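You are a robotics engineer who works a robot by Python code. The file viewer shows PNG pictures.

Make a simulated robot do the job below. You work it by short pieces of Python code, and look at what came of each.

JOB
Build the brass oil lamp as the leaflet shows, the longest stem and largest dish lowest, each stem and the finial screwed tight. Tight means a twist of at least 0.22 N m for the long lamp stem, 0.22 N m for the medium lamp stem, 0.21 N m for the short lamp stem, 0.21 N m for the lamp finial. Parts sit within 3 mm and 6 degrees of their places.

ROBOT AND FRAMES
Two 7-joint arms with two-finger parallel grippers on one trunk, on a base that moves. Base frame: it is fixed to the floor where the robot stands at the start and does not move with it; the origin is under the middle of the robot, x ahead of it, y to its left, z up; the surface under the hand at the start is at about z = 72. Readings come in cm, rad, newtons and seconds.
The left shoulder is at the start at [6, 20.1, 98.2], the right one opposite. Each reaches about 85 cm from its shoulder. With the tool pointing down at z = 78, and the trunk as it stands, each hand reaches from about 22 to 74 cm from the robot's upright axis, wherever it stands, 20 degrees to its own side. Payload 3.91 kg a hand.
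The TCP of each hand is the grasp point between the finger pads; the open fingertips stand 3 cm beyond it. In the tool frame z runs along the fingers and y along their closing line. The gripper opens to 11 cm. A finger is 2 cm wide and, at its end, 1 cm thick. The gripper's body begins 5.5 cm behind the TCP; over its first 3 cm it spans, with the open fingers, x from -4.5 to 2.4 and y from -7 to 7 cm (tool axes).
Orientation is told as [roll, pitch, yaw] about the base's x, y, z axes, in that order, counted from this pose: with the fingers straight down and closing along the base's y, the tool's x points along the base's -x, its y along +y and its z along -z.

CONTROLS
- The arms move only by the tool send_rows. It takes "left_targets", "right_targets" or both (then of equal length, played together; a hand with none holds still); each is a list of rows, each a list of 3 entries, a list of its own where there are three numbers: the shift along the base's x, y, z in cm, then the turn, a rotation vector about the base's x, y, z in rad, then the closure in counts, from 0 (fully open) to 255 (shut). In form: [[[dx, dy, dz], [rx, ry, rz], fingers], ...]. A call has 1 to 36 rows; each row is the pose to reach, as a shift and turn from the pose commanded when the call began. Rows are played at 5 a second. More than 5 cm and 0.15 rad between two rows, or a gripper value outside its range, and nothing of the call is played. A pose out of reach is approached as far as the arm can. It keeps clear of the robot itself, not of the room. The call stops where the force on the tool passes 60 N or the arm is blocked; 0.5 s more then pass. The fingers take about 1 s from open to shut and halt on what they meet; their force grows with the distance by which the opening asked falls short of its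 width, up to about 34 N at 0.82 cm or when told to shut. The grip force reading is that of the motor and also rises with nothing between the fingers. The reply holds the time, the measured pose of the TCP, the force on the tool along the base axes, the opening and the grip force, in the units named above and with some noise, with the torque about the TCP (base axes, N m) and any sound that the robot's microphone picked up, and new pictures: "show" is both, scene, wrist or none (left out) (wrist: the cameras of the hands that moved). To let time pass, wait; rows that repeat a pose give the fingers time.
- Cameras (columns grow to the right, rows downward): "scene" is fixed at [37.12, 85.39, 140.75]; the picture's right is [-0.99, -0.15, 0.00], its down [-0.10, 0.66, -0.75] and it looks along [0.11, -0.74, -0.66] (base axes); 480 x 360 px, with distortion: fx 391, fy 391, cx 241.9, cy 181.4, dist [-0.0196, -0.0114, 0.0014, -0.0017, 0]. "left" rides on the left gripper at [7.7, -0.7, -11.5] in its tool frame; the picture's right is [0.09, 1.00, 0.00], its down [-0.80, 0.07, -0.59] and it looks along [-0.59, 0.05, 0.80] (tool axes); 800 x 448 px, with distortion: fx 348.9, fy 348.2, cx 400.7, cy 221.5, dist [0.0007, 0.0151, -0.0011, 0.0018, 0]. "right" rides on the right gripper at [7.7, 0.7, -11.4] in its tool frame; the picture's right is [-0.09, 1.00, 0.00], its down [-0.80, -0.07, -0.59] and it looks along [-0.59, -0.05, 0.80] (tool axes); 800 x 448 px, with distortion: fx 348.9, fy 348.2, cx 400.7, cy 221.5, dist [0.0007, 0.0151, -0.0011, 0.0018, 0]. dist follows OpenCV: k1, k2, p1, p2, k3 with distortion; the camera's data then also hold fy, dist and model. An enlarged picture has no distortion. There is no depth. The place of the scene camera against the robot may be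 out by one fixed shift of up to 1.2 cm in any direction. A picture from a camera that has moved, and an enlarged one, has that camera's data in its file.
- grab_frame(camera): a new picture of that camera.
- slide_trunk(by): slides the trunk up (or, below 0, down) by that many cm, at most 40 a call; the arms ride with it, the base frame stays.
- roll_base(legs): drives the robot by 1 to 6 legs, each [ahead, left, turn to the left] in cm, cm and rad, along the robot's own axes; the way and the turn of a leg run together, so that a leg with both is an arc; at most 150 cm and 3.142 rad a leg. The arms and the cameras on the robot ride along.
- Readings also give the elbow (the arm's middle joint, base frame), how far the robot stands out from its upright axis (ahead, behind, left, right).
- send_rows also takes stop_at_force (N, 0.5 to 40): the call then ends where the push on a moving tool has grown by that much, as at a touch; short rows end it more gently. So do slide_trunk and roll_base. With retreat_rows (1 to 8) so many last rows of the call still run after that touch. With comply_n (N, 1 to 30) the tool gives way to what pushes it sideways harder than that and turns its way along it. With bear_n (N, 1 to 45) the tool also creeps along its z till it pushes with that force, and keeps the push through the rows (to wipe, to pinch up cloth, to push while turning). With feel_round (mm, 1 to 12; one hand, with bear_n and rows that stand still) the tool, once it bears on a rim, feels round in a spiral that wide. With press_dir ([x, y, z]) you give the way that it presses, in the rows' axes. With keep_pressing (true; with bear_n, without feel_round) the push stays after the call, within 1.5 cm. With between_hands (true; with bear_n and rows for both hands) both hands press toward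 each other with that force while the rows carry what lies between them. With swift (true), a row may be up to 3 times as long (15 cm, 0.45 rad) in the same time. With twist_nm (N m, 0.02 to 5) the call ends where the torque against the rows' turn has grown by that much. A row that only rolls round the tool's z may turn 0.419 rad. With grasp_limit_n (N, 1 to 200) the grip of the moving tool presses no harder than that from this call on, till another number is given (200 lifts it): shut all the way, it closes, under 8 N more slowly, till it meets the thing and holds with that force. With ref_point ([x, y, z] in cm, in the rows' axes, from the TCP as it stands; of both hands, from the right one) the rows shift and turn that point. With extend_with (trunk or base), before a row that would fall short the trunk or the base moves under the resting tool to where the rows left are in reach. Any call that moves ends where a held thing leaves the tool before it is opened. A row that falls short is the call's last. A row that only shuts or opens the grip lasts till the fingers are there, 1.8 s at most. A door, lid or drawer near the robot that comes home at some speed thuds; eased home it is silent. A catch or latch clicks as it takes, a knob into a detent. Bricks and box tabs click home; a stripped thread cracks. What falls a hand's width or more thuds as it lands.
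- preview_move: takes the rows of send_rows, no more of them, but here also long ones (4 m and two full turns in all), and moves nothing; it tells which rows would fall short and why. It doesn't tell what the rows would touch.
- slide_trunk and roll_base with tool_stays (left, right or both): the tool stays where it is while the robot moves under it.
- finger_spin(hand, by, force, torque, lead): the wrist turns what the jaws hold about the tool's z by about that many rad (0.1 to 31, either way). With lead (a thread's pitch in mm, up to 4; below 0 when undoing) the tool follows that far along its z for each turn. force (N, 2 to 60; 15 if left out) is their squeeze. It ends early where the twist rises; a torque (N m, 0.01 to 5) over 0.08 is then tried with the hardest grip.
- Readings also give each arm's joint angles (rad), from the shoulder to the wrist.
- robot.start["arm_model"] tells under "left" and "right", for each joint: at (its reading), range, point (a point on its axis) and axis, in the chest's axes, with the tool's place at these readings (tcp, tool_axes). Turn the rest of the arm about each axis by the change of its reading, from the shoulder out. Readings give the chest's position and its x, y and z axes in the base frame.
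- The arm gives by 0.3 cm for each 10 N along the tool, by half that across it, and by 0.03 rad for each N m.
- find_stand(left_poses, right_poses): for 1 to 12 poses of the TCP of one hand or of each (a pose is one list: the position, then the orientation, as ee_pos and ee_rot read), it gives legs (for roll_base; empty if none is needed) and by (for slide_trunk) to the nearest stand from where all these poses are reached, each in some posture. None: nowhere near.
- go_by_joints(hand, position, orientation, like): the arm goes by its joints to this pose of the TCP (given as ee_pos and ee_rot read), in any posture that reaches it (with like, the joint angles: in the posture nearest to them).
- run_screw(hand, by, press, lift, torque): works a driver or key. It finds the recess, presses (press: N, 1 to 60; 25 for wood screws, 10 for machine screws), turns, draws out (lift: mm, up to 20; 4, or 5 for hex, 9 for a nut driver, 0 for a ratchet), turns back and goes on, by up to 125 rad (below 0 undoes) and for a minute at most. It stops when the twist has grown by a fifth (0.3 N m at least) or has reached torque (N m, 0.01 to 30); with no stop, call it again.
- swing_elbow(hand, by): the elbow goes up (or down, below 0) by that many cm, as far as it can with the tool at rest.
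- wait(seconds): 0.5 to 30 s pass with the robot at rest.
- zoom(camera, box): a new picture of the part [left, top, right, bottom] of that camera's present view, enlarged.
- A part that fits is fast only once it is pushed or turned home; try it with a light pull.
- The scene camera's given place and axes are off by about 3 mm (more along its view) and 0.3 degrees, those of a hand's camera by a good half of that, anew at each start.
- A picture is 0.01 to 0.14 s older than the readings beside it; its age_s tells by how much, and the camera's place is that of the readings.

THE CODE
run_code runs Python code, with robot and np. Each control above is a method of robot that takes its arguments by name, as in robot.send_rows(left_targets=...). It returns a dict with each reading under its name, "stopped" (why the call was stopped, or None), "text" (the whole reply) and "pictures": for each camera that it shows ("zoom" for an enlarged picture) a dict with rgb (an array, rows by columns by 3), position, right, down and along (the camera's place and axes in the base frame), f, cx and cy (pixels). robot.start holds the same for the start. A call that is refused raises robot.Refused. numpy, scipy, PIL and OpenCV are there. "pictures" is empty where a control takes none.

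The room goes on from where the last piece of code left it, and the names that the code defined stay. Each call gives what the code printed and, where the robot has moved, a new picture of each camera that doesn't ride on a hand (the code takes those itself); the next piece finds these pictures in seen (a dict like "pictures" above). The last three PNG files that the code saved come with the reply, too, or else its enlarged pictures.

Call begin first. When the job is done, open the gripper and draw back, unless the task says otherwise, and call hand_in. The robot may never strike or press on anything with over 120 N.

Request:
begin()

```text
The code runs in /workdir/runs/start0.
time: 0.0
left_ee_pos: [50.58, 25.3, 96.61]
left_ee_rot: [-0.001, 0.001, 0.0]
left_force: [-0.5, 0.7, 0.4]
left_torque: [0.01, 0.01, -0.01]
left_finger_gap: 11.0
left_gripper_force: 0.0
left_joint angles: [-0.052, 0.466, -0.023, 1.45, -0.358, 1.255, 0.148]
left_elbow: [21.13, 29.83, 127.03]
right_ee_pos: [43.94, -17.43, 99.56]
right_ee_rot: [-0.001, 0.001, -0.001]
right_force: [1.2, 0.7, 0.0]
right_torque: [-0.01, 0.0, -0.03]
right_finger_gap: 11.0
right_gripper_force: 0.0
right_joint angles: [-0.281, 0.314, -0.026, 1.667, -0.347, 1.269, 0.379]
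right_elbow: [16.37, -28.38, 129.58]
trunk travel left (down, up): [-42.6, 16.4]
robot x, y, heading: [-0.02, 0.16, -0.003]
stands out: [55.2, 28.7, 36.2, 35.3]
chest position: [0.16, 0.09, 98.27]
chest axes: [[1.0, 0.0, -0.0019], [0.0, 1.0, -0.0002], [0.0019, 0.0002, 1.0]]
at 0 s; pictures: scene
```

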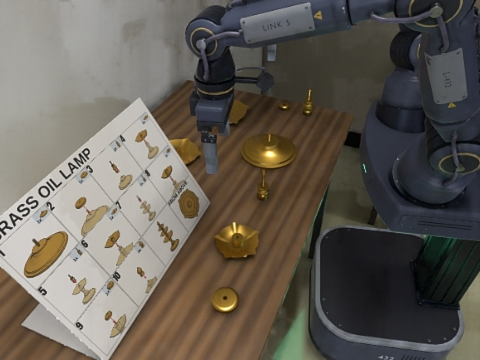

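```python
from PIL import Image
import cv2
def save(p,name):
    Image.fromarray(p['rgb']).save(name)
print(robot.start.keys())
r=robot.zoom(camera='scene',box=[0,90,220,360]); save(r['pictures']['zoom'],'z1.png')
print({k:v for k,v in r['pictures']['zoom'].items() if k!='rgb'}, r['pictures']['zoom']['rgb'].shape)
r=robot.grab_frame(camera='left'); save(r['pictures']['left'],'l.png')
print({k:v for k,v in r['pictures']['left'].items() if k!='rgb'})
r=robot.grab_frame(camera='right'); save(r['pictures']['right'],'r.png')
print(r['text'])
```

```text
dict_keys(['stopped', 'text', 'time', 'left_ee_pos', 'left_ee_rot', 'left_force', 'left_torque', 'left_finger_gap', 'left_gripper_force', 'left_joint angles', 'left_elbow', 'right_ee_pos', 'right_ee_rot', 'right_force', 'right_torque', 'right_finger_gap', 'right_gripper_force', 'right_joint angles', 'right_elbow', 'trunk travel left (down, up)', 'robot x, y, heading', 'stands out', 'chest position', 'chest axes', 'pictures', 'arm_model'])
{'position': array([ 37.12,  85.39, 140.75]), 'right': array([-0.9892, -0.1469,  0.    ]), 'down': array([-0.0974,  0.6561, -0.7484]), 'along': array([ 0.1099, -0.7403, -0.6633]), 'f': 513.0, 'cx': 328.1, 'cy': 121.3, 'age_s': 0.084} (358, 480, 3)
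{'position': array([ 43.01,  24.63, 108.01]), 'right': array([-8.750e-02,  9.961e-01, -2.000e-04]), 'down': array([0.8012, 0.0705, 0.5943]), 'along': array([ 0.592 ,  0.0518, -0.8042]), 'f': 348.9, 'cx': 400.7, 'cy': 221.5, 'fy': 348.2, 'dist': array([ 0.0007,  0.0151, -0.0011,  0.0018,  0.    ]), 'model': 'radial', 'age_s': 0.041}
taken
at 0 s; pictures: z1.png, l.png, r.png
```

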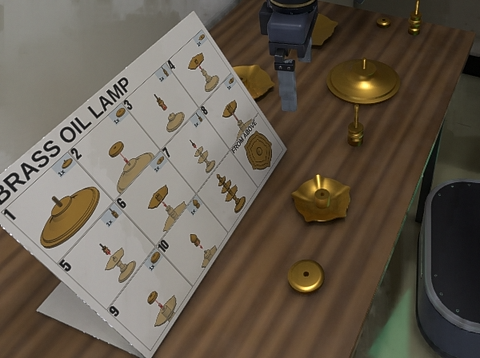

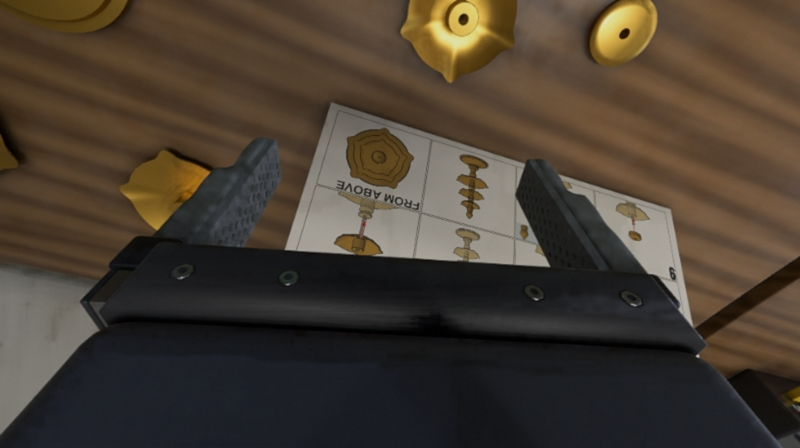

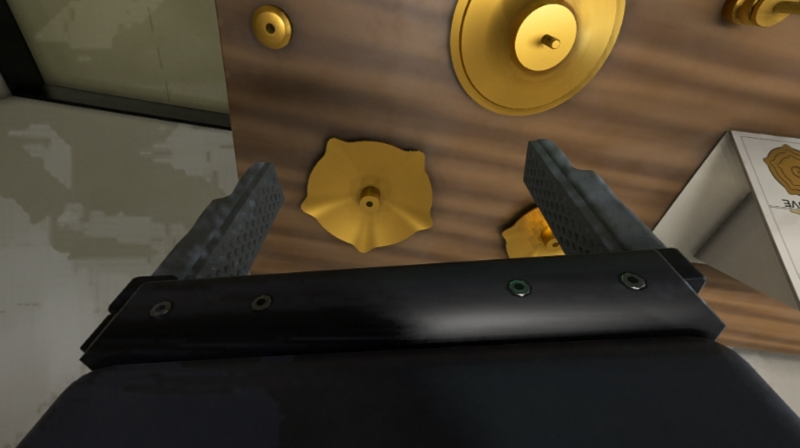

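```python
for i,b in enumerate([[10,180,130,290],[90,110,210,220],[50,250,170,360]]):
    r=robot.zoom(camera='scene',box=b); p=r['pictures']['zoom']; print(p['rgb'].shape)
    Image.fromarray(p['rgb']).resize((p['rgb'].shape[1]*2,p['rgb'].shape[0]*2),Image.LANCZOS).save(f'z{i}.png')
```

```text
(358, 480, 3)
(358, 480, 3)
(358, 480, 3)
at 0 s; pictures: z0.png, z1.png, z2.png
```

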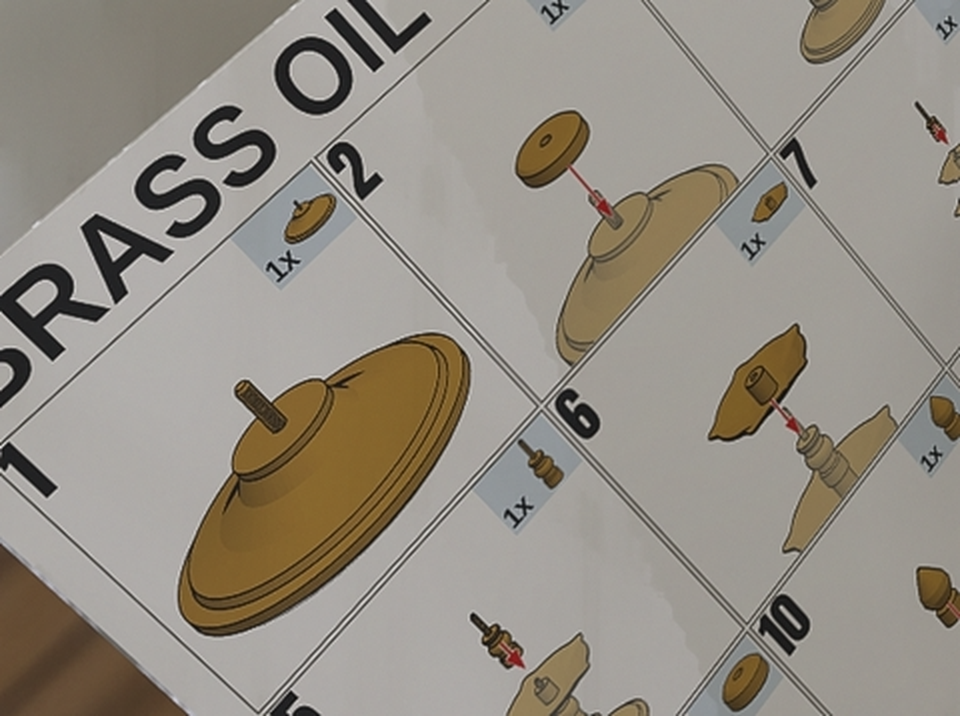

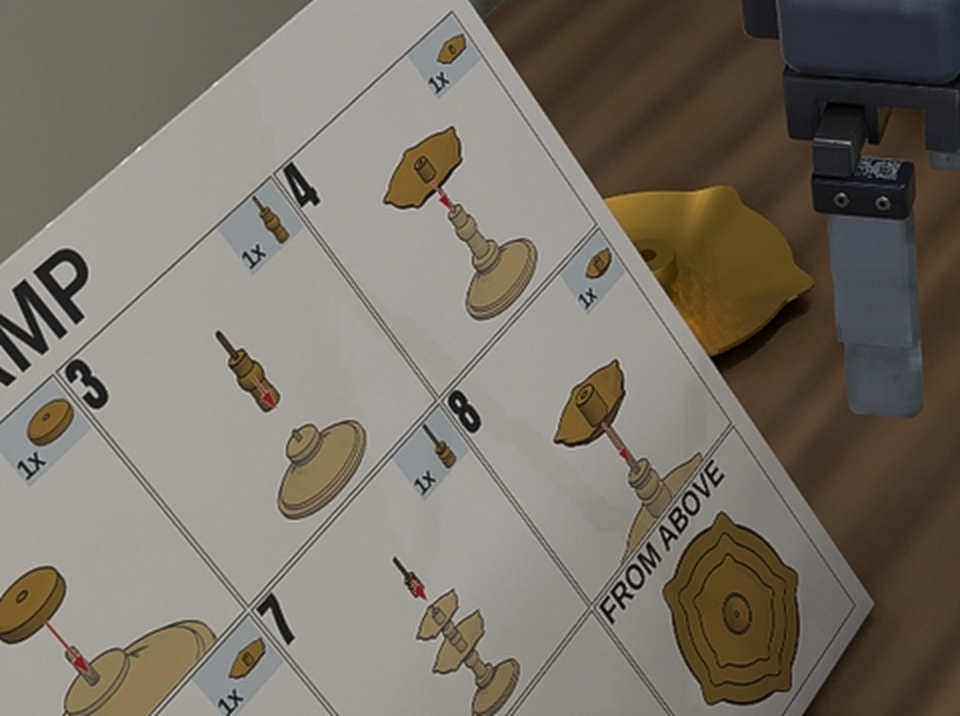

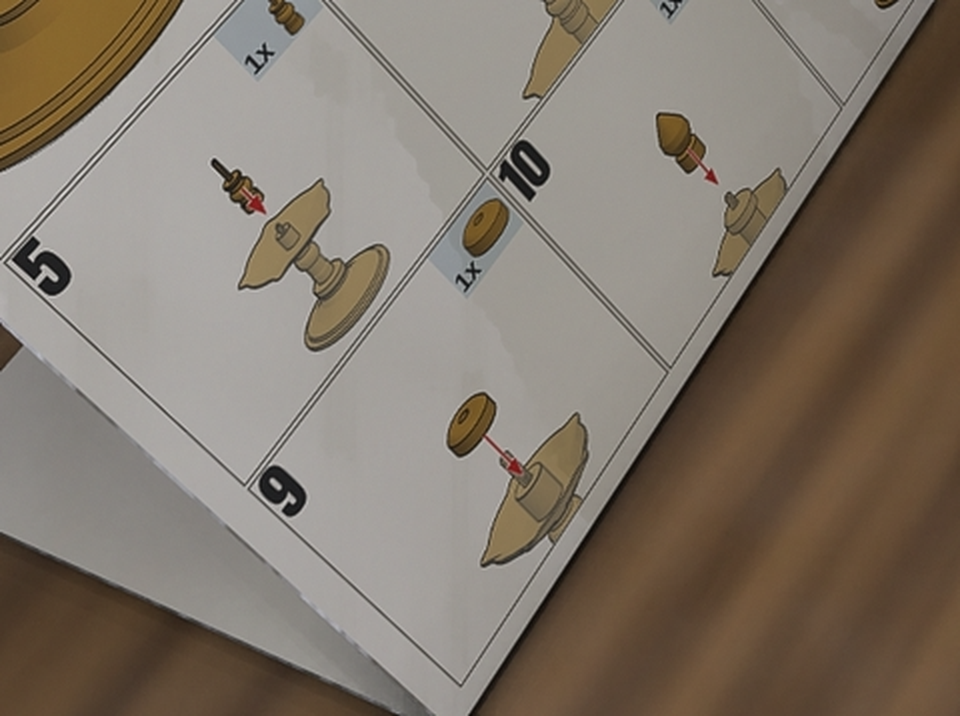

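```python
def zs(cam,b,name,s=2):
    r=robot.zoom(camera=cam,box=b); p=r['pictures']['zoom']
    Image.fromarray(p['rgb']).resize((int(p['rgb'].shape[1]*s),int(p['rgb'].shape[0]*s)),Image.LANCZOS).save(name)
    return p
zs('left',[310,100,530,260],'z0.png',1.5)
zs('scene',[210,70,350,200],'z1.png')
zs('scene',[190,160,310,320],'z2.png')
```

```text
at 0 s; pictures: z0.png, z1.png, z2.png
```

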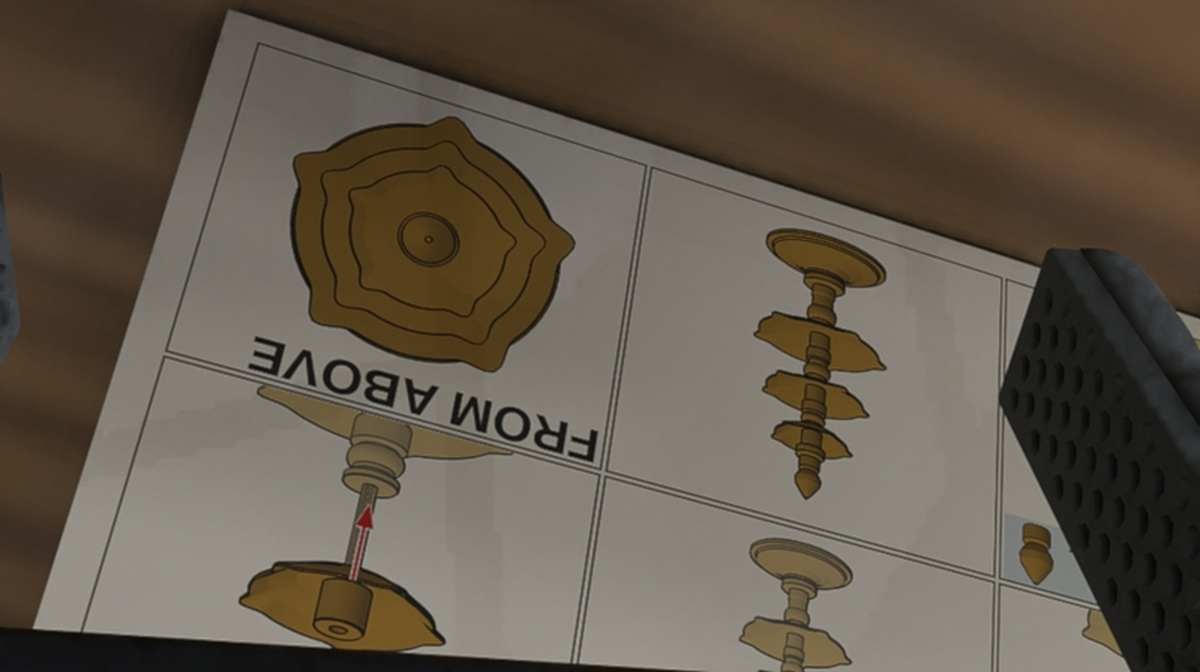

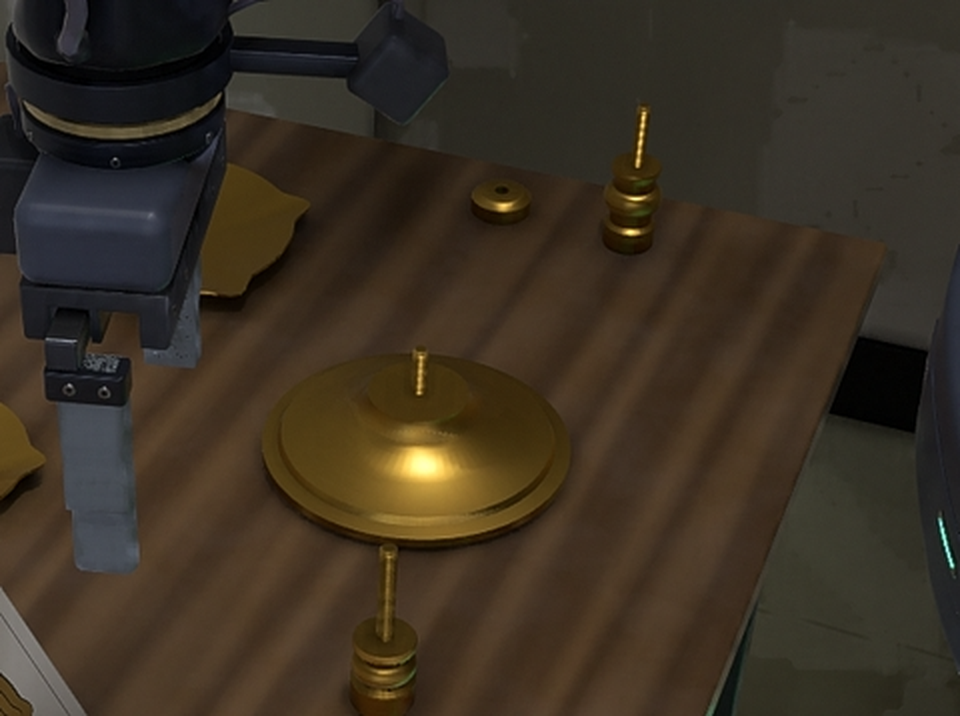

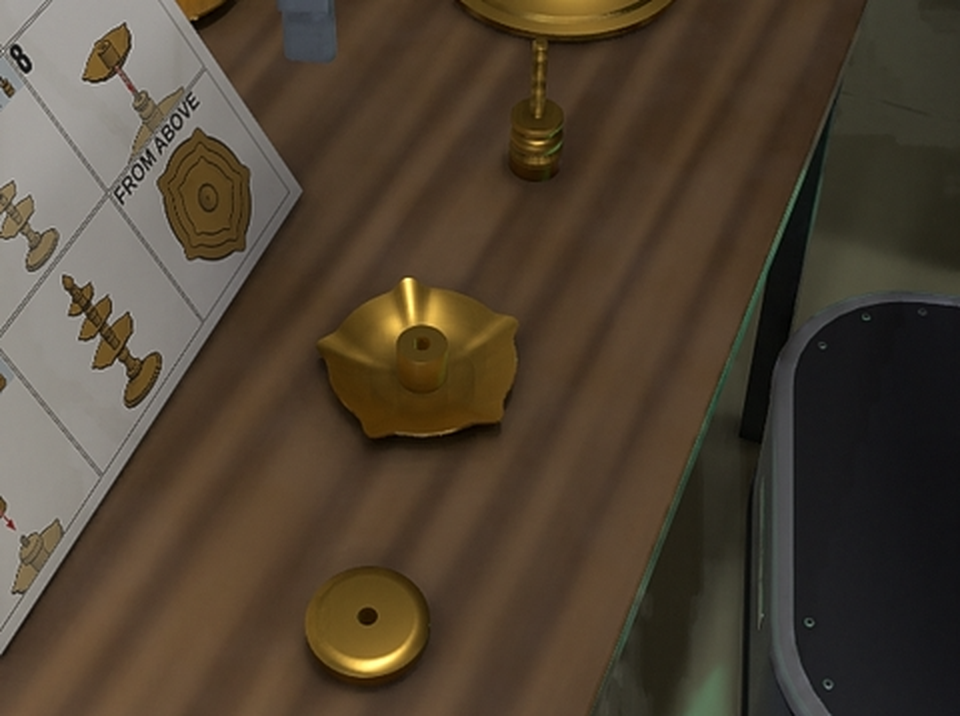

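```python
from scipy.spatial.transform import Rotation as Rot
R0=np.diag([-1.,1,-1])
def Rof(rpy): return Rot.from_euler('xyz',rpy).as_matrix()@R0
def rpyof(R): return Rot.from_matrix(R@R0).as_euler('xyz')
def ray(p,u,v):
    fy=p.get('fy',p['f'])
    if 'dist' in p and p['dist'] is not None:
        K=np.array([[p['f'],0,p['cx']],[0,fy,p['cy']],[0,0,1.]])
        x,y=cv2.undistortPoints(np.array([[[u,v]]],float),K,np.array(p['dist'],float))[0,0]
    else: x,y=(u-p['cx'])/p['f'],(v-p['cy'])/fy
    d=x*np.array(p['right'])+y*np.array(p['down'])+np.array(p['along'])
    return np.array(p['position'],float),d/np.linalg.norm(d)
def onz(p,u,v,z=72):
    o,d=ray(p,u,v); return o+d*(z-o[2])/d[2]
def proj(p,X):
    X=np.atleast_2d(np.array(X,float))-np.array(p['position'])
    c=np.stack([X@p['right'],X@p['down'],X@p['along']],1)
    fy=p.get('fy',p['f'])
    K=np.array([[p['f'],0,p['cx']],[0,fy,p['cy']],[0,0,1.]])
    D=np.array(p['dist'],float) if p.get('dist') is not None else np.zeros(5)
    return cv2.projectPoints(c,np.zeros(3),np.zeros(3),K,D)[0][:,0]
def tri(obs):
    A=np.zeros((3,3));b=np.zeros(3);rs=[]
    for p,u,v in obs:
        o,d=ray(p,u,v);M=np.eye(3)-np.outer(d,d);A+=M;b+=M@o;rs.append((o,M))
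    X=np.linalg.solve(A,b)
    return X,[round(float(np.linalg.norm(M@(X-o))),3) for o,M in rs]
np.set_printoptions(precision=3,suppress=True)
S=robot.start['pictures']['scene']
for n,(u,v) in dict(base=(269,153),ringB=(225,301),dishS=(237,243),stemA=(263,196),stemB=(308,113),ringS=(285,107),tabcorner=(353,112),tabedge=(258,360),leafR=(210,203),leafL=(108,359),dishM=(180,152),dishL=(232,110)).items():
    print(n,onz(S,u,v))
print(robot.start['arm_model'])
print(robot.start['text'])
```

```text
base [42.58  -4.733 72.   ]
ringB [46.575 44.312 72.   ]
dishS [46.529 29.494 72.   ]
stemA [42.378 13.409 72.   ]
stemB [ 31.857 -28.367  72.   ]
ringS [ 39.649 -31.047  72.   ]
tabcorner [ 16.997 -31.293  72.   ]
tabedge [38.763 54.923 72.   ]
leafR [55.189 17.863 72.   ]
leafL [64.865 58.664 72.   ]
dishM [68.135 -1.419 72.   ]
dishL [ 57.065 -26.47   72.   ]
{'left': {'at': [-0.05184, 0.46618, -0.02269, 1.45089, -0.35814, 1.25472, 0.14888], 'range': [[-2.25147, 2.25147], [-1.46608, 2.05949], [-2.56563, 2.56563], [0.03491, 2.6529], [-2.86234, 2.86234], [-2.00713, 2.00713], [-3.00197, 3.00197]], 'point': [[5.84, 14.61, -15.08], [5.81, 20.13, 0.04], [10.35, 23.01, 8.64], [20.93, 29.73, 28.7], [30.33, 28.33, 25.63], [50.29, 25.33, 19.09], [50.31, 25.34, 12.09]], 'axis': [[-0.0018, 0.3428, 0.9394], [0.0525, 0.9382, -0.3422], [-0.4473, -0.2843, -0.848], [0.0323, 0.9424, -0.3329], [-0.9409, 0.141, 0.308], [0.1484, 0.9889, 0.0007], [-0.0031, -0.0002, 1.0]], 'slides': [False, False, False, False, False, False, False], 'tcp': [50.35, 25.34, -1.41], 'tool_axes': [[-1.0, 0.0, -0.0031], [0.0, 1.0, 0.0002], [0.0031, 0.0002, -1.0]]}, 'right': {'at': [-0.28135, 0.31486, -0.02548, 1.66731, -0.34662, 1.26885, 0.37891], 'range': [[-2.25147, 2.25147], [-1.46608, 2.05949], [-2.56563, 2.56563], [0.03491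, 2.6529], [-2.86234, 2.86234], [-2.00713, 2.00713], [-3.00197, 3.00197]], 'point': [[5.84, -14.63, -15.09], [5.81, -20.16, 0.03], [8.81, -22.64, 9.39], [15.81, -28.45, 31.23], [24.67, -24.92, 28.29], [43.51, -17.43, 22.03], [43.53, -17.43, 15.03]], 'axis': [[0.0018, 0.343, -0.9393], [-0.2782, 0.9024, 0.329], [0.2958, -0.2454, 0.9232], [-0.2549, 0.9111, 0.3239], [0.8878, 0.3533, -0.2949], [-0.3699, 0.9291, -0.0007], [0.0027, 0.0003, -1.0]], 'slides': [False, False, False, False, False, False, False], 'tcp': [43.57, -17.42, 1.53], 'tool_axes': [[-1.0, 0.0, -0.0027], [0.0, 1.0, 0.0003], [0.0027, 0.0003, -1.0]]}}
time: 0.0
left_ee_pos: [50.58, 25.3, 96.61]
left_ee_rot: [-0.001, 0.001, 0.0]
left_force: [-0.5, 0.7, 0.4]
left_torque: [0.01, 0.01, -0.01]
left_finger_gap: 11.0
left_gripper_force: 0.0
left_joint angles: [-0.052, 0.466, -0.023, 1.45, -0.358, 1.255, 0.148]
left_elbow: [21.13, 29.83, 127.03]
right_ee_pos: [43.94, -17.43, 99.56]
right_ee_rot: [-0.001, 0.001, -0.001]
right_force: [1.2, 0.7, 0.0]
right_torque: [-0.01, 0.0, -0.03]
right_finger_gap: 11.0
right_gripper_force: 0.0
right_joint angles: [-0.281, 0.314, -0.026, 1.667, -0.347, 1.269, 0.379]
right_elbow: [16.37, -28.38, 129.58]
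trunk travel left (down, up): [-42.6, 16.4]
robot x, y, heading: [-0.02, 0.16, -0.003]
stands out: [55.2, 28.7, 36.2, 35.3]
chest position: [0.16, 0.09, 98.27]
chest axes: [[1.0, 0.0, -0.0019], [0.0, 1.0, -0.0002], [0.0019, 0.0002, 1.0]]
at 0 s; pictures: none, as the robot has not moved
```

```python
ST=dict(robot.start)
GR={'left':0,'right':0}
def upd(r):
    for k,v in r.items():
        if k not in('pictures',): ST[k]=v
    return r
def P(h): return np.array(ST[h+'_ee_pos'],float)
def RM(h): return Rof(ST[h+'_ee_rot'])
def brief(r,h=None):
    for hh in ([h] if h else ['left','right']):
        print(hh,'t',r.get('time'),'pos',r[hh+'_ee_pos'],'rot',r[hh+'_ee_rot'],'F',r[hh+'_force'],'T',r[hh+'_torque'],'gap',r[hh+'_finger_gap'],'gf',r[hh+'_gripper_force'],'| stop:',r['stopped'])
def mkrows(dp,rv,g,step=3.0,rstep=0.12,n=None,hold=0):
    dp=np.array(dp,float);rv=np.array(rv,float)
    if n is None: n=max(1,int(np.ceil(max(np.linalg.norm(dp)/step,np.linalg.norm(rv)/rstep))))
    rows=[[(dp*(i+1)/n).tolist(),(rv*(i+1)/n).tolist(),int(g)] for i in range(n)]
    return rows+[rows[-1]]*hold
def rel(h,dp=(0,0,0),rv=(0,0,0),g=None,step=3.0,rstep=0.12,hold=0,n=None,quiet=False,**kw):
    if g is not None: GR[h]=g
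    dp=np.array(dp,float);rv=np.array(rv,float)
    N=n or max(1,int(np.ceil(max(np.linalg.norm(dp)/step,np.linalg.norm(rv)/rstep))))
    k=int(np.ceil((N+hold)/36))
    for i in range(k):
        r=upd(robot.send_rows(**{h+'_targets':mkrows(dp/k,rv/k,GR[h],n=int(np.ceil(N/k)),hold=hold if i==k-1 else 0)},**kw))
        if r['stopped']: break
    if not quiet or r['stopped']: brief(r,h)
    return r
def go(h,pos=None,rpy=None,R=None,**kw):
    dp=np.zeros(3) if pos is None else np.array(pos,float)-P(h)
    if rpy is not None: R=Rof(rpy)
    rv=np.zeros(3) if R is None else Rot.from_matrix(R@RM(h).T).as_rotvec()
    return rel(h,dp,rv,**kw)
def grab(cam,name=None):
    p=robot.grab_frame(camera=cam)['pictures'][cam]
    if name: save(p,name)
    return p
go('right',[42,-20,108],[0,0,0])
go('left',[40,28,108],[0,0,0])
pR1=grab('right','r.png');pL1=grab('left','l.png')
```

```text
right t 1.9 pos [41.87, -20.07, 108.03] rot [-0.001, 0.001, -0.001] F [-0.2, 0.1, -0.1] T [0.01, -0.03, 0.01] gap 11.0 gf 0.0 | stop: None
left t 4.1 pos [39.99, 28.16, 108.03] rot [-0.001, 0.002, 0.0] F [0.0, 0.2, 0.2] T [0.03, 0.0, -0.01] gap 11.0 gf 0.1 | stop: None
at 4 s; pictures: scene, r.png, l.png
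```

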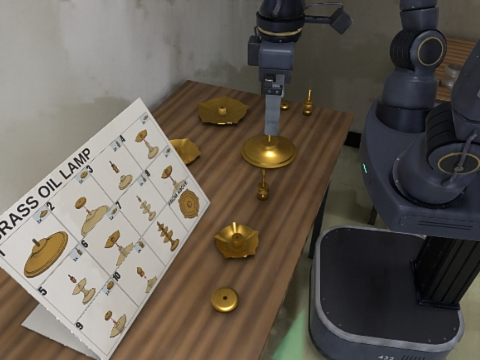

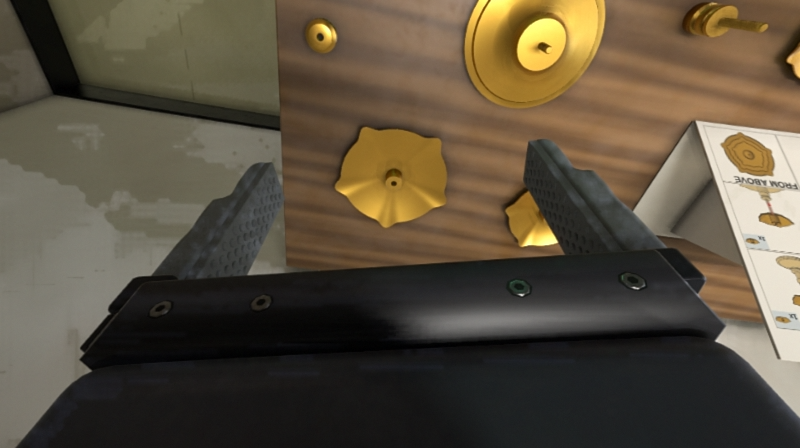

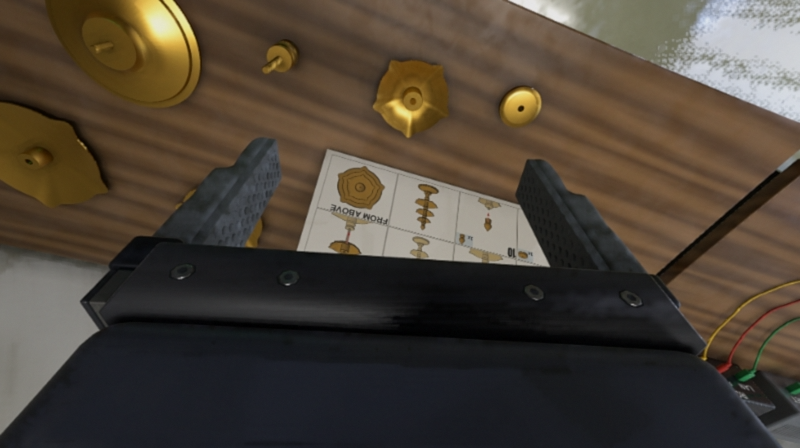

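```python
go('right',[64,-8,106],[0,0,0.9])
pR2=grab('right','r.png')
```

```text
right t 6.7 pos [63.26, -8.21, 106.11] rot [0.003, 0.001, 0.875] F [-0.3, -0.3, -0.4] T [0.03, 0.0, 0.0] gap 11.0 gf 0.0 | stop: None
at 7 s; pictures: scene, r.png
```

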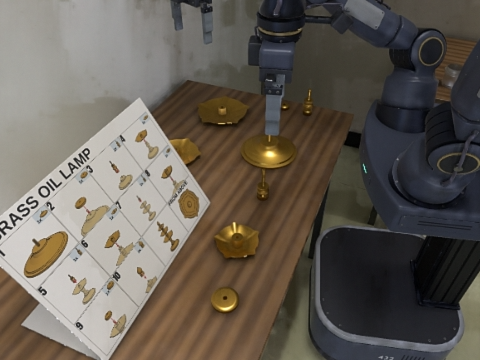

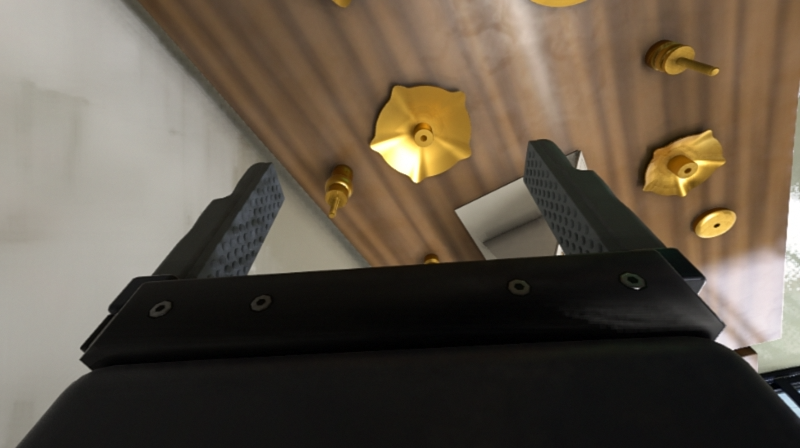

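```python
print(onz(pR2,340,178),onz(pR2,432,260),onz(pR2,455,209),onz(pR2,424,130),onz(pR2,330,215),onz(pR2,125,0),onz(pR2,375,266))
R=Rot.from_euler('z',0.9).as_matrix()@Rot.from_euler('y',-0.35).as_matrix()@R0
go('right',[66,-5,104],R=R)
pR3=grab('right','r.png')
```

```text
[82.253 -1.821 72.   ] [83.626 20.16  72.   ] [73.766 14.58  72.   ] [68.42   1.529 72.   ] [88.629  1.33  72.   ] [ 81.659 -32.342  72.   ] [91.804 14.018 72.   ]
right t 7.8 pos [66.05, -5.08, 103.88] rot [-0.001, -0.353, 0.898] F [0.6, -0.7, 0.5] T [0.01, -0.01, 0.02] gap 11.0 gf 0.0 | stop: None
at 8 s; pictures: scene, r.png
```

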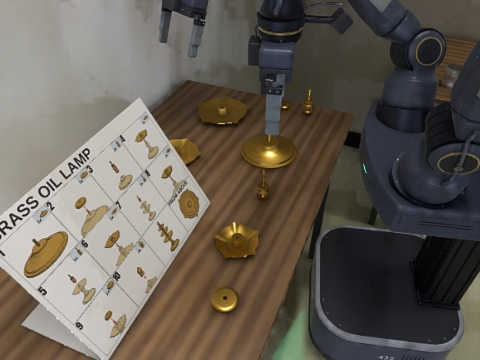

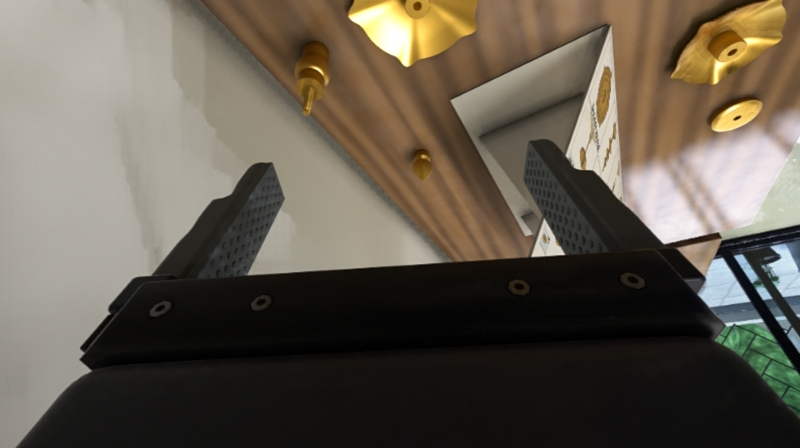

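```python
zF=zs('right',[370,130,490,197],'z0.png',1.2)
zC=zs('right',[230,30,400,125],'z1.png',1.2)
zA=zs('scene',[240,160,290,205],'z2.png',2)
print(zF['rgb'].shape)
```

```text
(448, 800, 3)
at 8 s; pictures: z0.png, z1.png, z2.png
```

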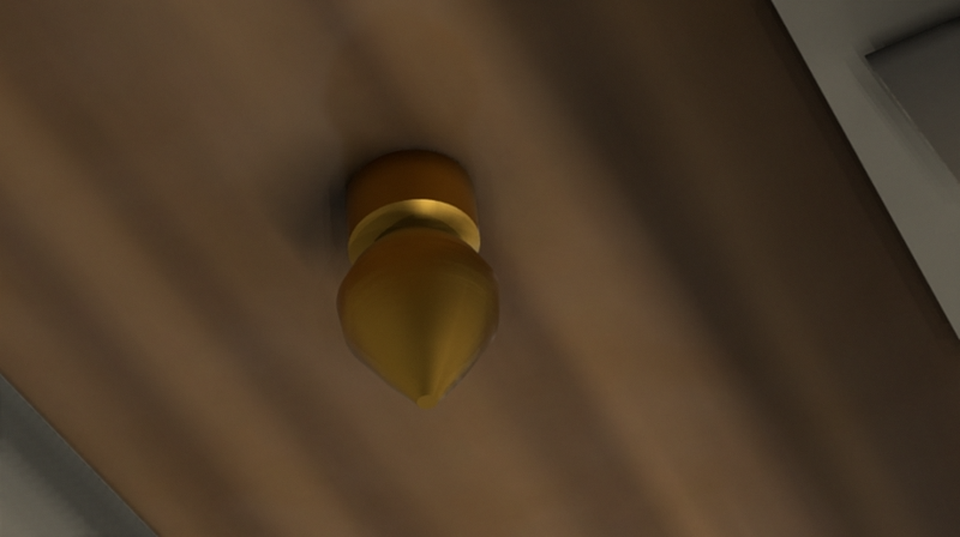

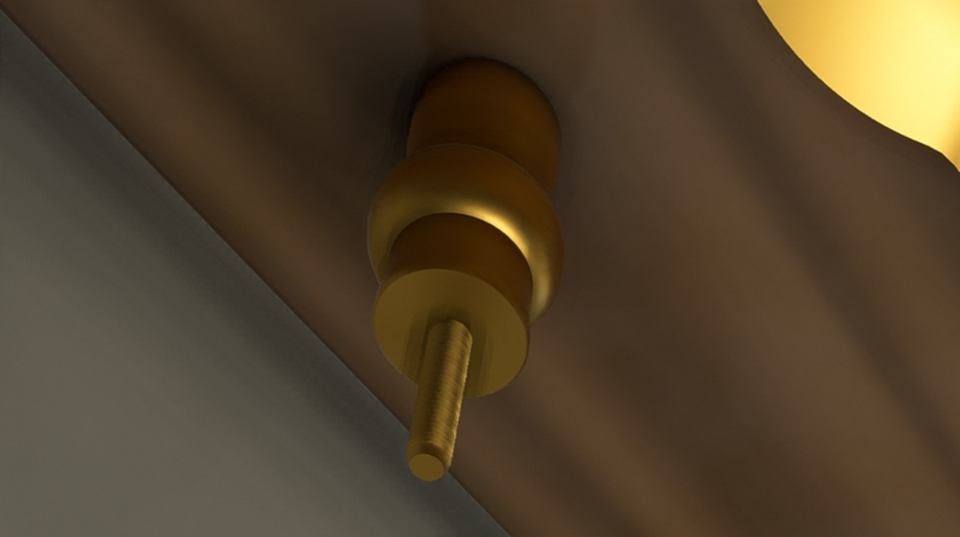

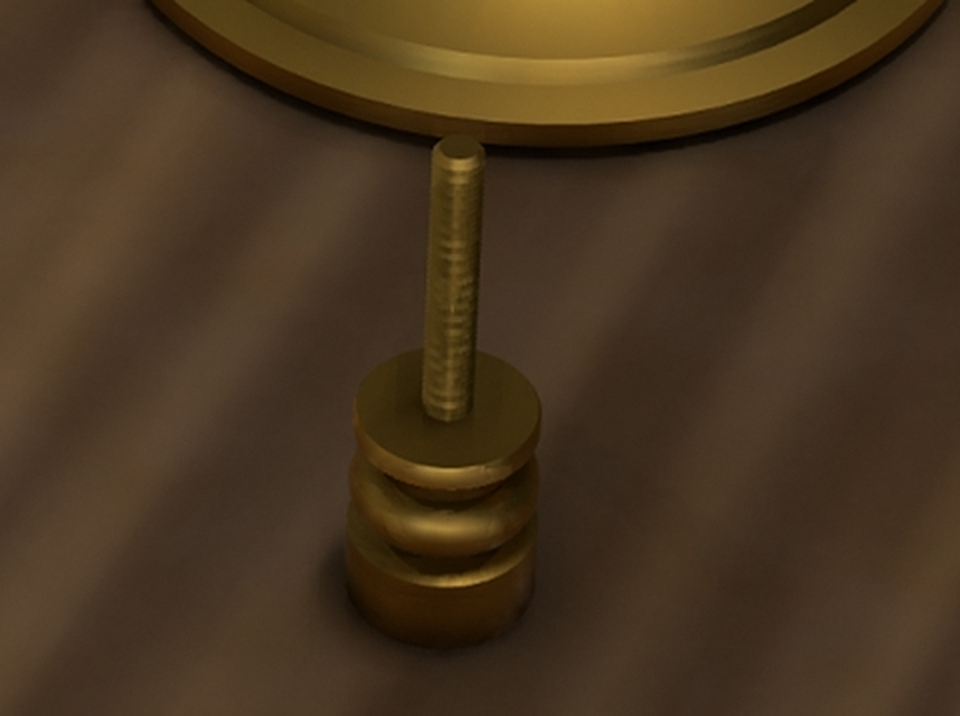

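```python
def hz(p,xy,u,v):
    o,d=ray(p,u,v); t=np.dot(np.array(xy[:2])-o[:2],d[:2])/np.dot(d[:2],d[:2]); return o+t*d
def wid(p,X,px): return px/p['f']*np.dot(X-p['position'],p['along'])
f=onz(zA,441/2,595/2); print('A',f,hz(zA,f,448/2,410/2),hz(zA,f,459/2,148/2),wid(zA,f,186/2),wid(zA,f,50/2))
f=onz(zC,487/1.2,125/1.2); print('C',f,hz(zC,f,451/1.2,333/1.2),hz(zC,f,427/1.2,466/1.2),wid(zC,f,148/1.2))
f=onz(zF,410/1.2,195/1.2); print('F',f,hz(zF,f,427/1.2,402/1.2),wid(zF,f,128/1.2),wid(zF,f+[0,0,3],160/1.2))
zB=zs('scene',[275,82,335,127],'z0.png',2)
zBase=zs('scene',[235,122,305,175],'z1.png',2)
zD=zs('scene',[190,88,255,137],'z2.png',2)
```

```text
A [42.426 13.918 72.   ] [42.457 13.92  75.972] [42.482 13.922 81.25 ] 2.9608396697296033 0.795924642400431
C [81.189 -2.183 72.   ] [81.175 -2.155 78.998] [81.175 -2.154 82.84 ] 3.12493993016548
F [83.488 19.753 72.   ] [83.498 19.745 77.432] 2.58612569060355 3.1382200669895637
at 8 s; pictures: z0.png, z1.png, z2.png
```

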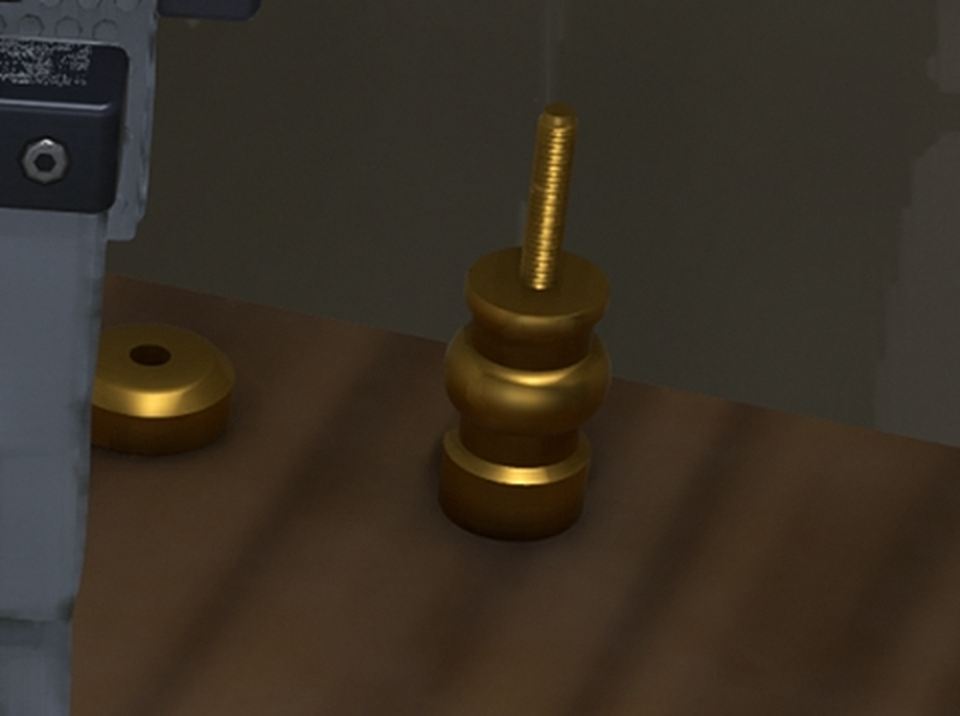

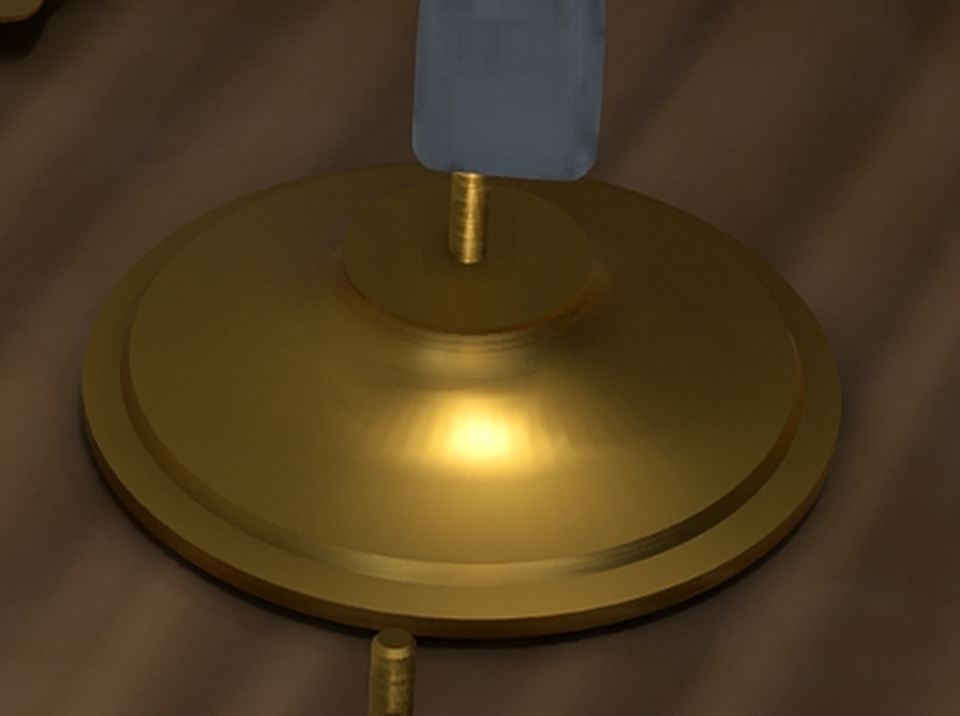

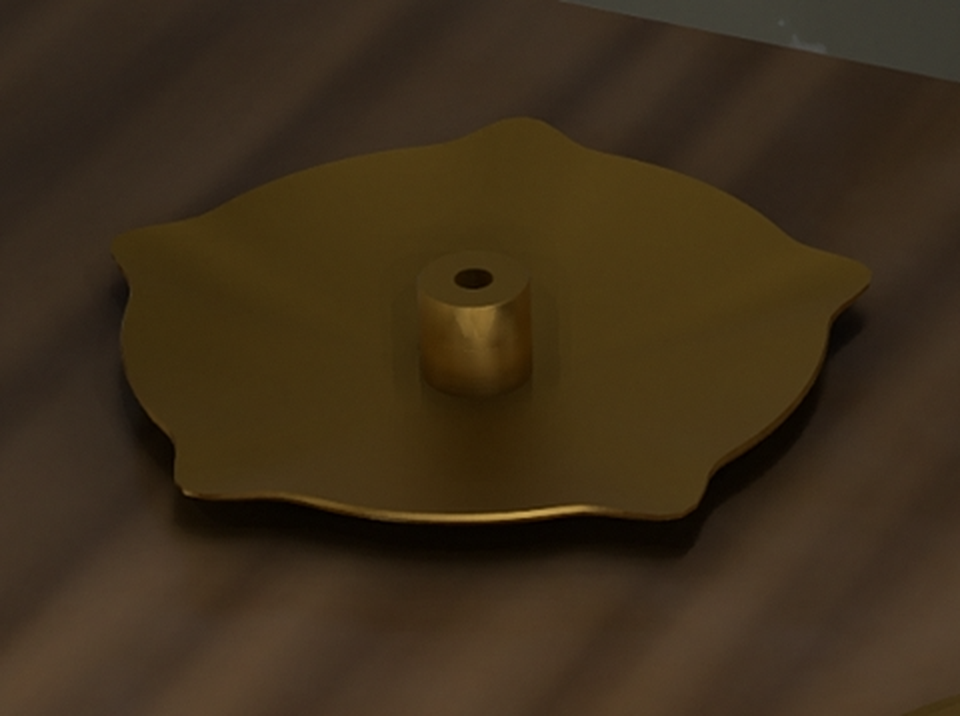

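```python
f=onz(zB,511/2,502/2); print('B',f,hz(zB,f,539/2,282/2),hz(zB,f,559/2,110/2),wid(zB,f,146/2),wid(zB,f,165/2))
f=onz(zBase,461/2,405/2); print('base',f,hz(zBase,f,467/2,255/2),wid(zBase,f,760/2),wid(zBase,f,250/2))
go('right',[48,-8,100],[0,0,0.3])
go('right',[42.5,-4.5,88],[0,0,0])
def zat(cam,X,half=40,name=None,s=1):
    p=grab(cam); u,v=proj(p,X)[0]
    H,W=p['rgb'].shape[:2]; hw=half*W/H
    b=[u-hw,v-half,u+hw,v+half]
    dx=max(0,-b[0])-max(0,b[2]-W); dy=max(0,-b[1])-max(0,b[3]-H)
    b=[int(round(b[0]+dx)),int(round(b[1]+dy)),int(round(b[2]+dx)),int(round(b[3]+dy))]
    z=robot.zoom(camera=cam,box=b)['pictures']['zoom']
    if name: Image.fromarray(z['rgb']).resize((int(z['rgb'].shape[1]*s),int(z['rgb'].shape[0]*s)),Image.LANCZOS).save(name)
    return z
p=grab('right','r.png')
z=zat('right',[42.5,-4.5,78],45,'z0.png')
print({k:v for k,v in z.items() if k!='rgb'})
print({k:v for k,v in p.items() if k!='rgb'})
```

```text
B [ 32.16  -27.979  72.   ] [ 32.164 -27.98   77.183] [ 32.205 -27.981  81.043] 3.0530268699689027 3.4503385859237596
base [42.725 -5.238 72.   ] [42.778 -5.235 75.937] 16.318380809184596 5.367888424073881
right t 9.6 pos [48.13, -8.15, 99.89] rot [-0.003, -0.001, 0.298] F [-0.3, -0.2, 0.4] T [-0.02, 0.04, -0.01] gap 11.0 gf 0.0 | stop: None
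right t 11.1 pos [42.4, -4.37, 88.05] rot [0.003, 0.0, 0.006] F [-0.7, 0.0, -0.1] T [0.0, 0.0, -0.05] gap 11.0 gf 0.0 | stop: None
{'position': array([34.7 , -3.81, 99.69]), 'right': array([0.083, 0.997, 0.003]), 'down': array([ 0.801, -0.068,  0.595]), 'along': array([ 0.593, -0.046, -0.804]), 'f': 1735.4, 'cx': 409.0, 'cy': 743.8, 'age_s': 0.024}
{'position': array([34.7 , -3.81, 99.69]), 'right': array([0.083, 0.997, 0.003]), 'down': array([ 0.801, -0.068,  0.595]), 'along': array([ 0.593, -0.046, -0.804]), 'f': 348.9, 'cx': 400.7, 'cy': 221.5, 'fy': 348.2, 'dist': array([ 0.001,  0.015, -0.001,  0.002,  0.   ]), 'model': 'radial', 'age_s': 0.024}
at 11 s; pictures: scene, r.png, z0.png
```

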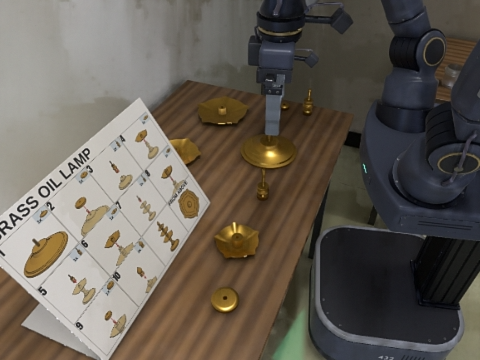

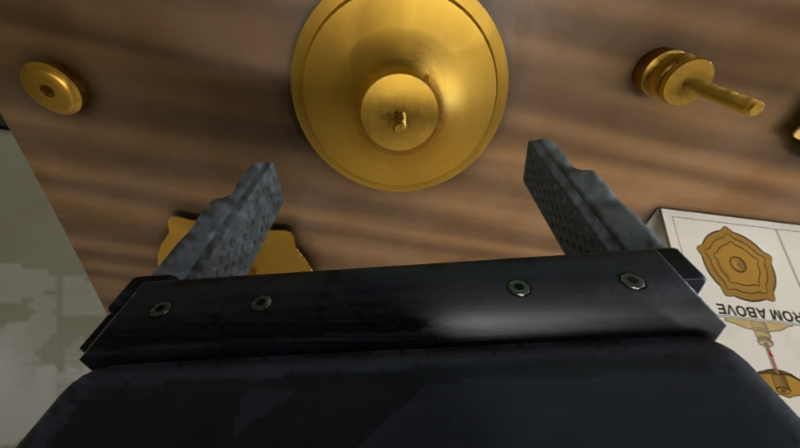

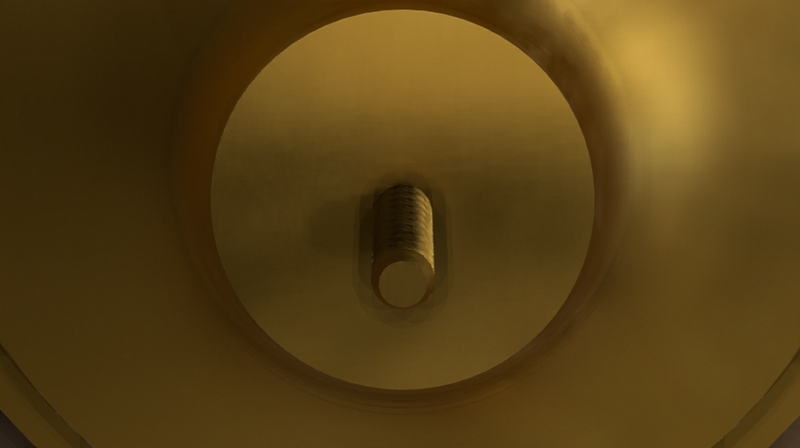

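```python
def view(h,X,half=45):
    z=zat(h,X,half)
    r=upd(robot.grab_frame(camera=h))
    z['tcp']=np.array(r.get(h+'_ee_pos',ST[h+'_ee_pos']));z['R']=RM(h); z['hand']=h
    return z
print(robot.grab_frame(camera='right').keys())
CAL=[]
for pos,yaw in [([42.5,-4.5,88],0),([42.5,-4.5,86],-1.2),([42.5,-4.5,86],-2.4),([42.5,-4.5,98],-1.6),([42.5,-4.5,98],0),([42.5,-4.5,98],1.4),([42.5,-4.5,86],2.2),([42.5,-4.5,86],1.1)]:
    go('right',pos,[0,0,yaw],rstep=0.14,hold=2,quiet=True)
    CAL.append(view('right',[42.6,-4.7,77],50 if pos[2]<90 else 40))
    print(P('right'),ST['right_ee_rot'])
def mont(ims,name,cols=2,s=0.6):
    ims=[cv2.resize(i,None,fx=s,fy=s,interpolation=cv2.INTER_AREA) for i in ims]
    while len(ims)%cols: ims.append(ims[0]*0)
    Image.fromarray(np.vstack([np.hstack(ims[i:i+cols]) for i in range(0,len(ims),cols)])).save(name)
mont([c['rgb'] for c in CAL],'m.png',2,0.5)
```

```text
dict_keys(['stopped', 'text', 'taken', 'pictures'])
[42.35 -4.44 88.03] [0.003, 0.004, -0.005]
[42.7  -4.36 86.08] [-0.007, -0.002, -1.198]
[42.35 -4.6  86.01] [0.005, -0.004, -2.406]
[42.51 -4.6  97.98] [0.0, -0.002, -1.595]
[42.62 -4.34 98.  ] [0.002, 0.005, 0.003]
[42.41 -4.64 97.89] [-0.005, 0.005, 1.396]
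[42.44 -4.4  86.09] [0.005, -0.007, 2.2]
[42.51 -4.54 86.03] [-0.001, 0.001, 1.1]
at 28 s; pictures: scene, m.png
```

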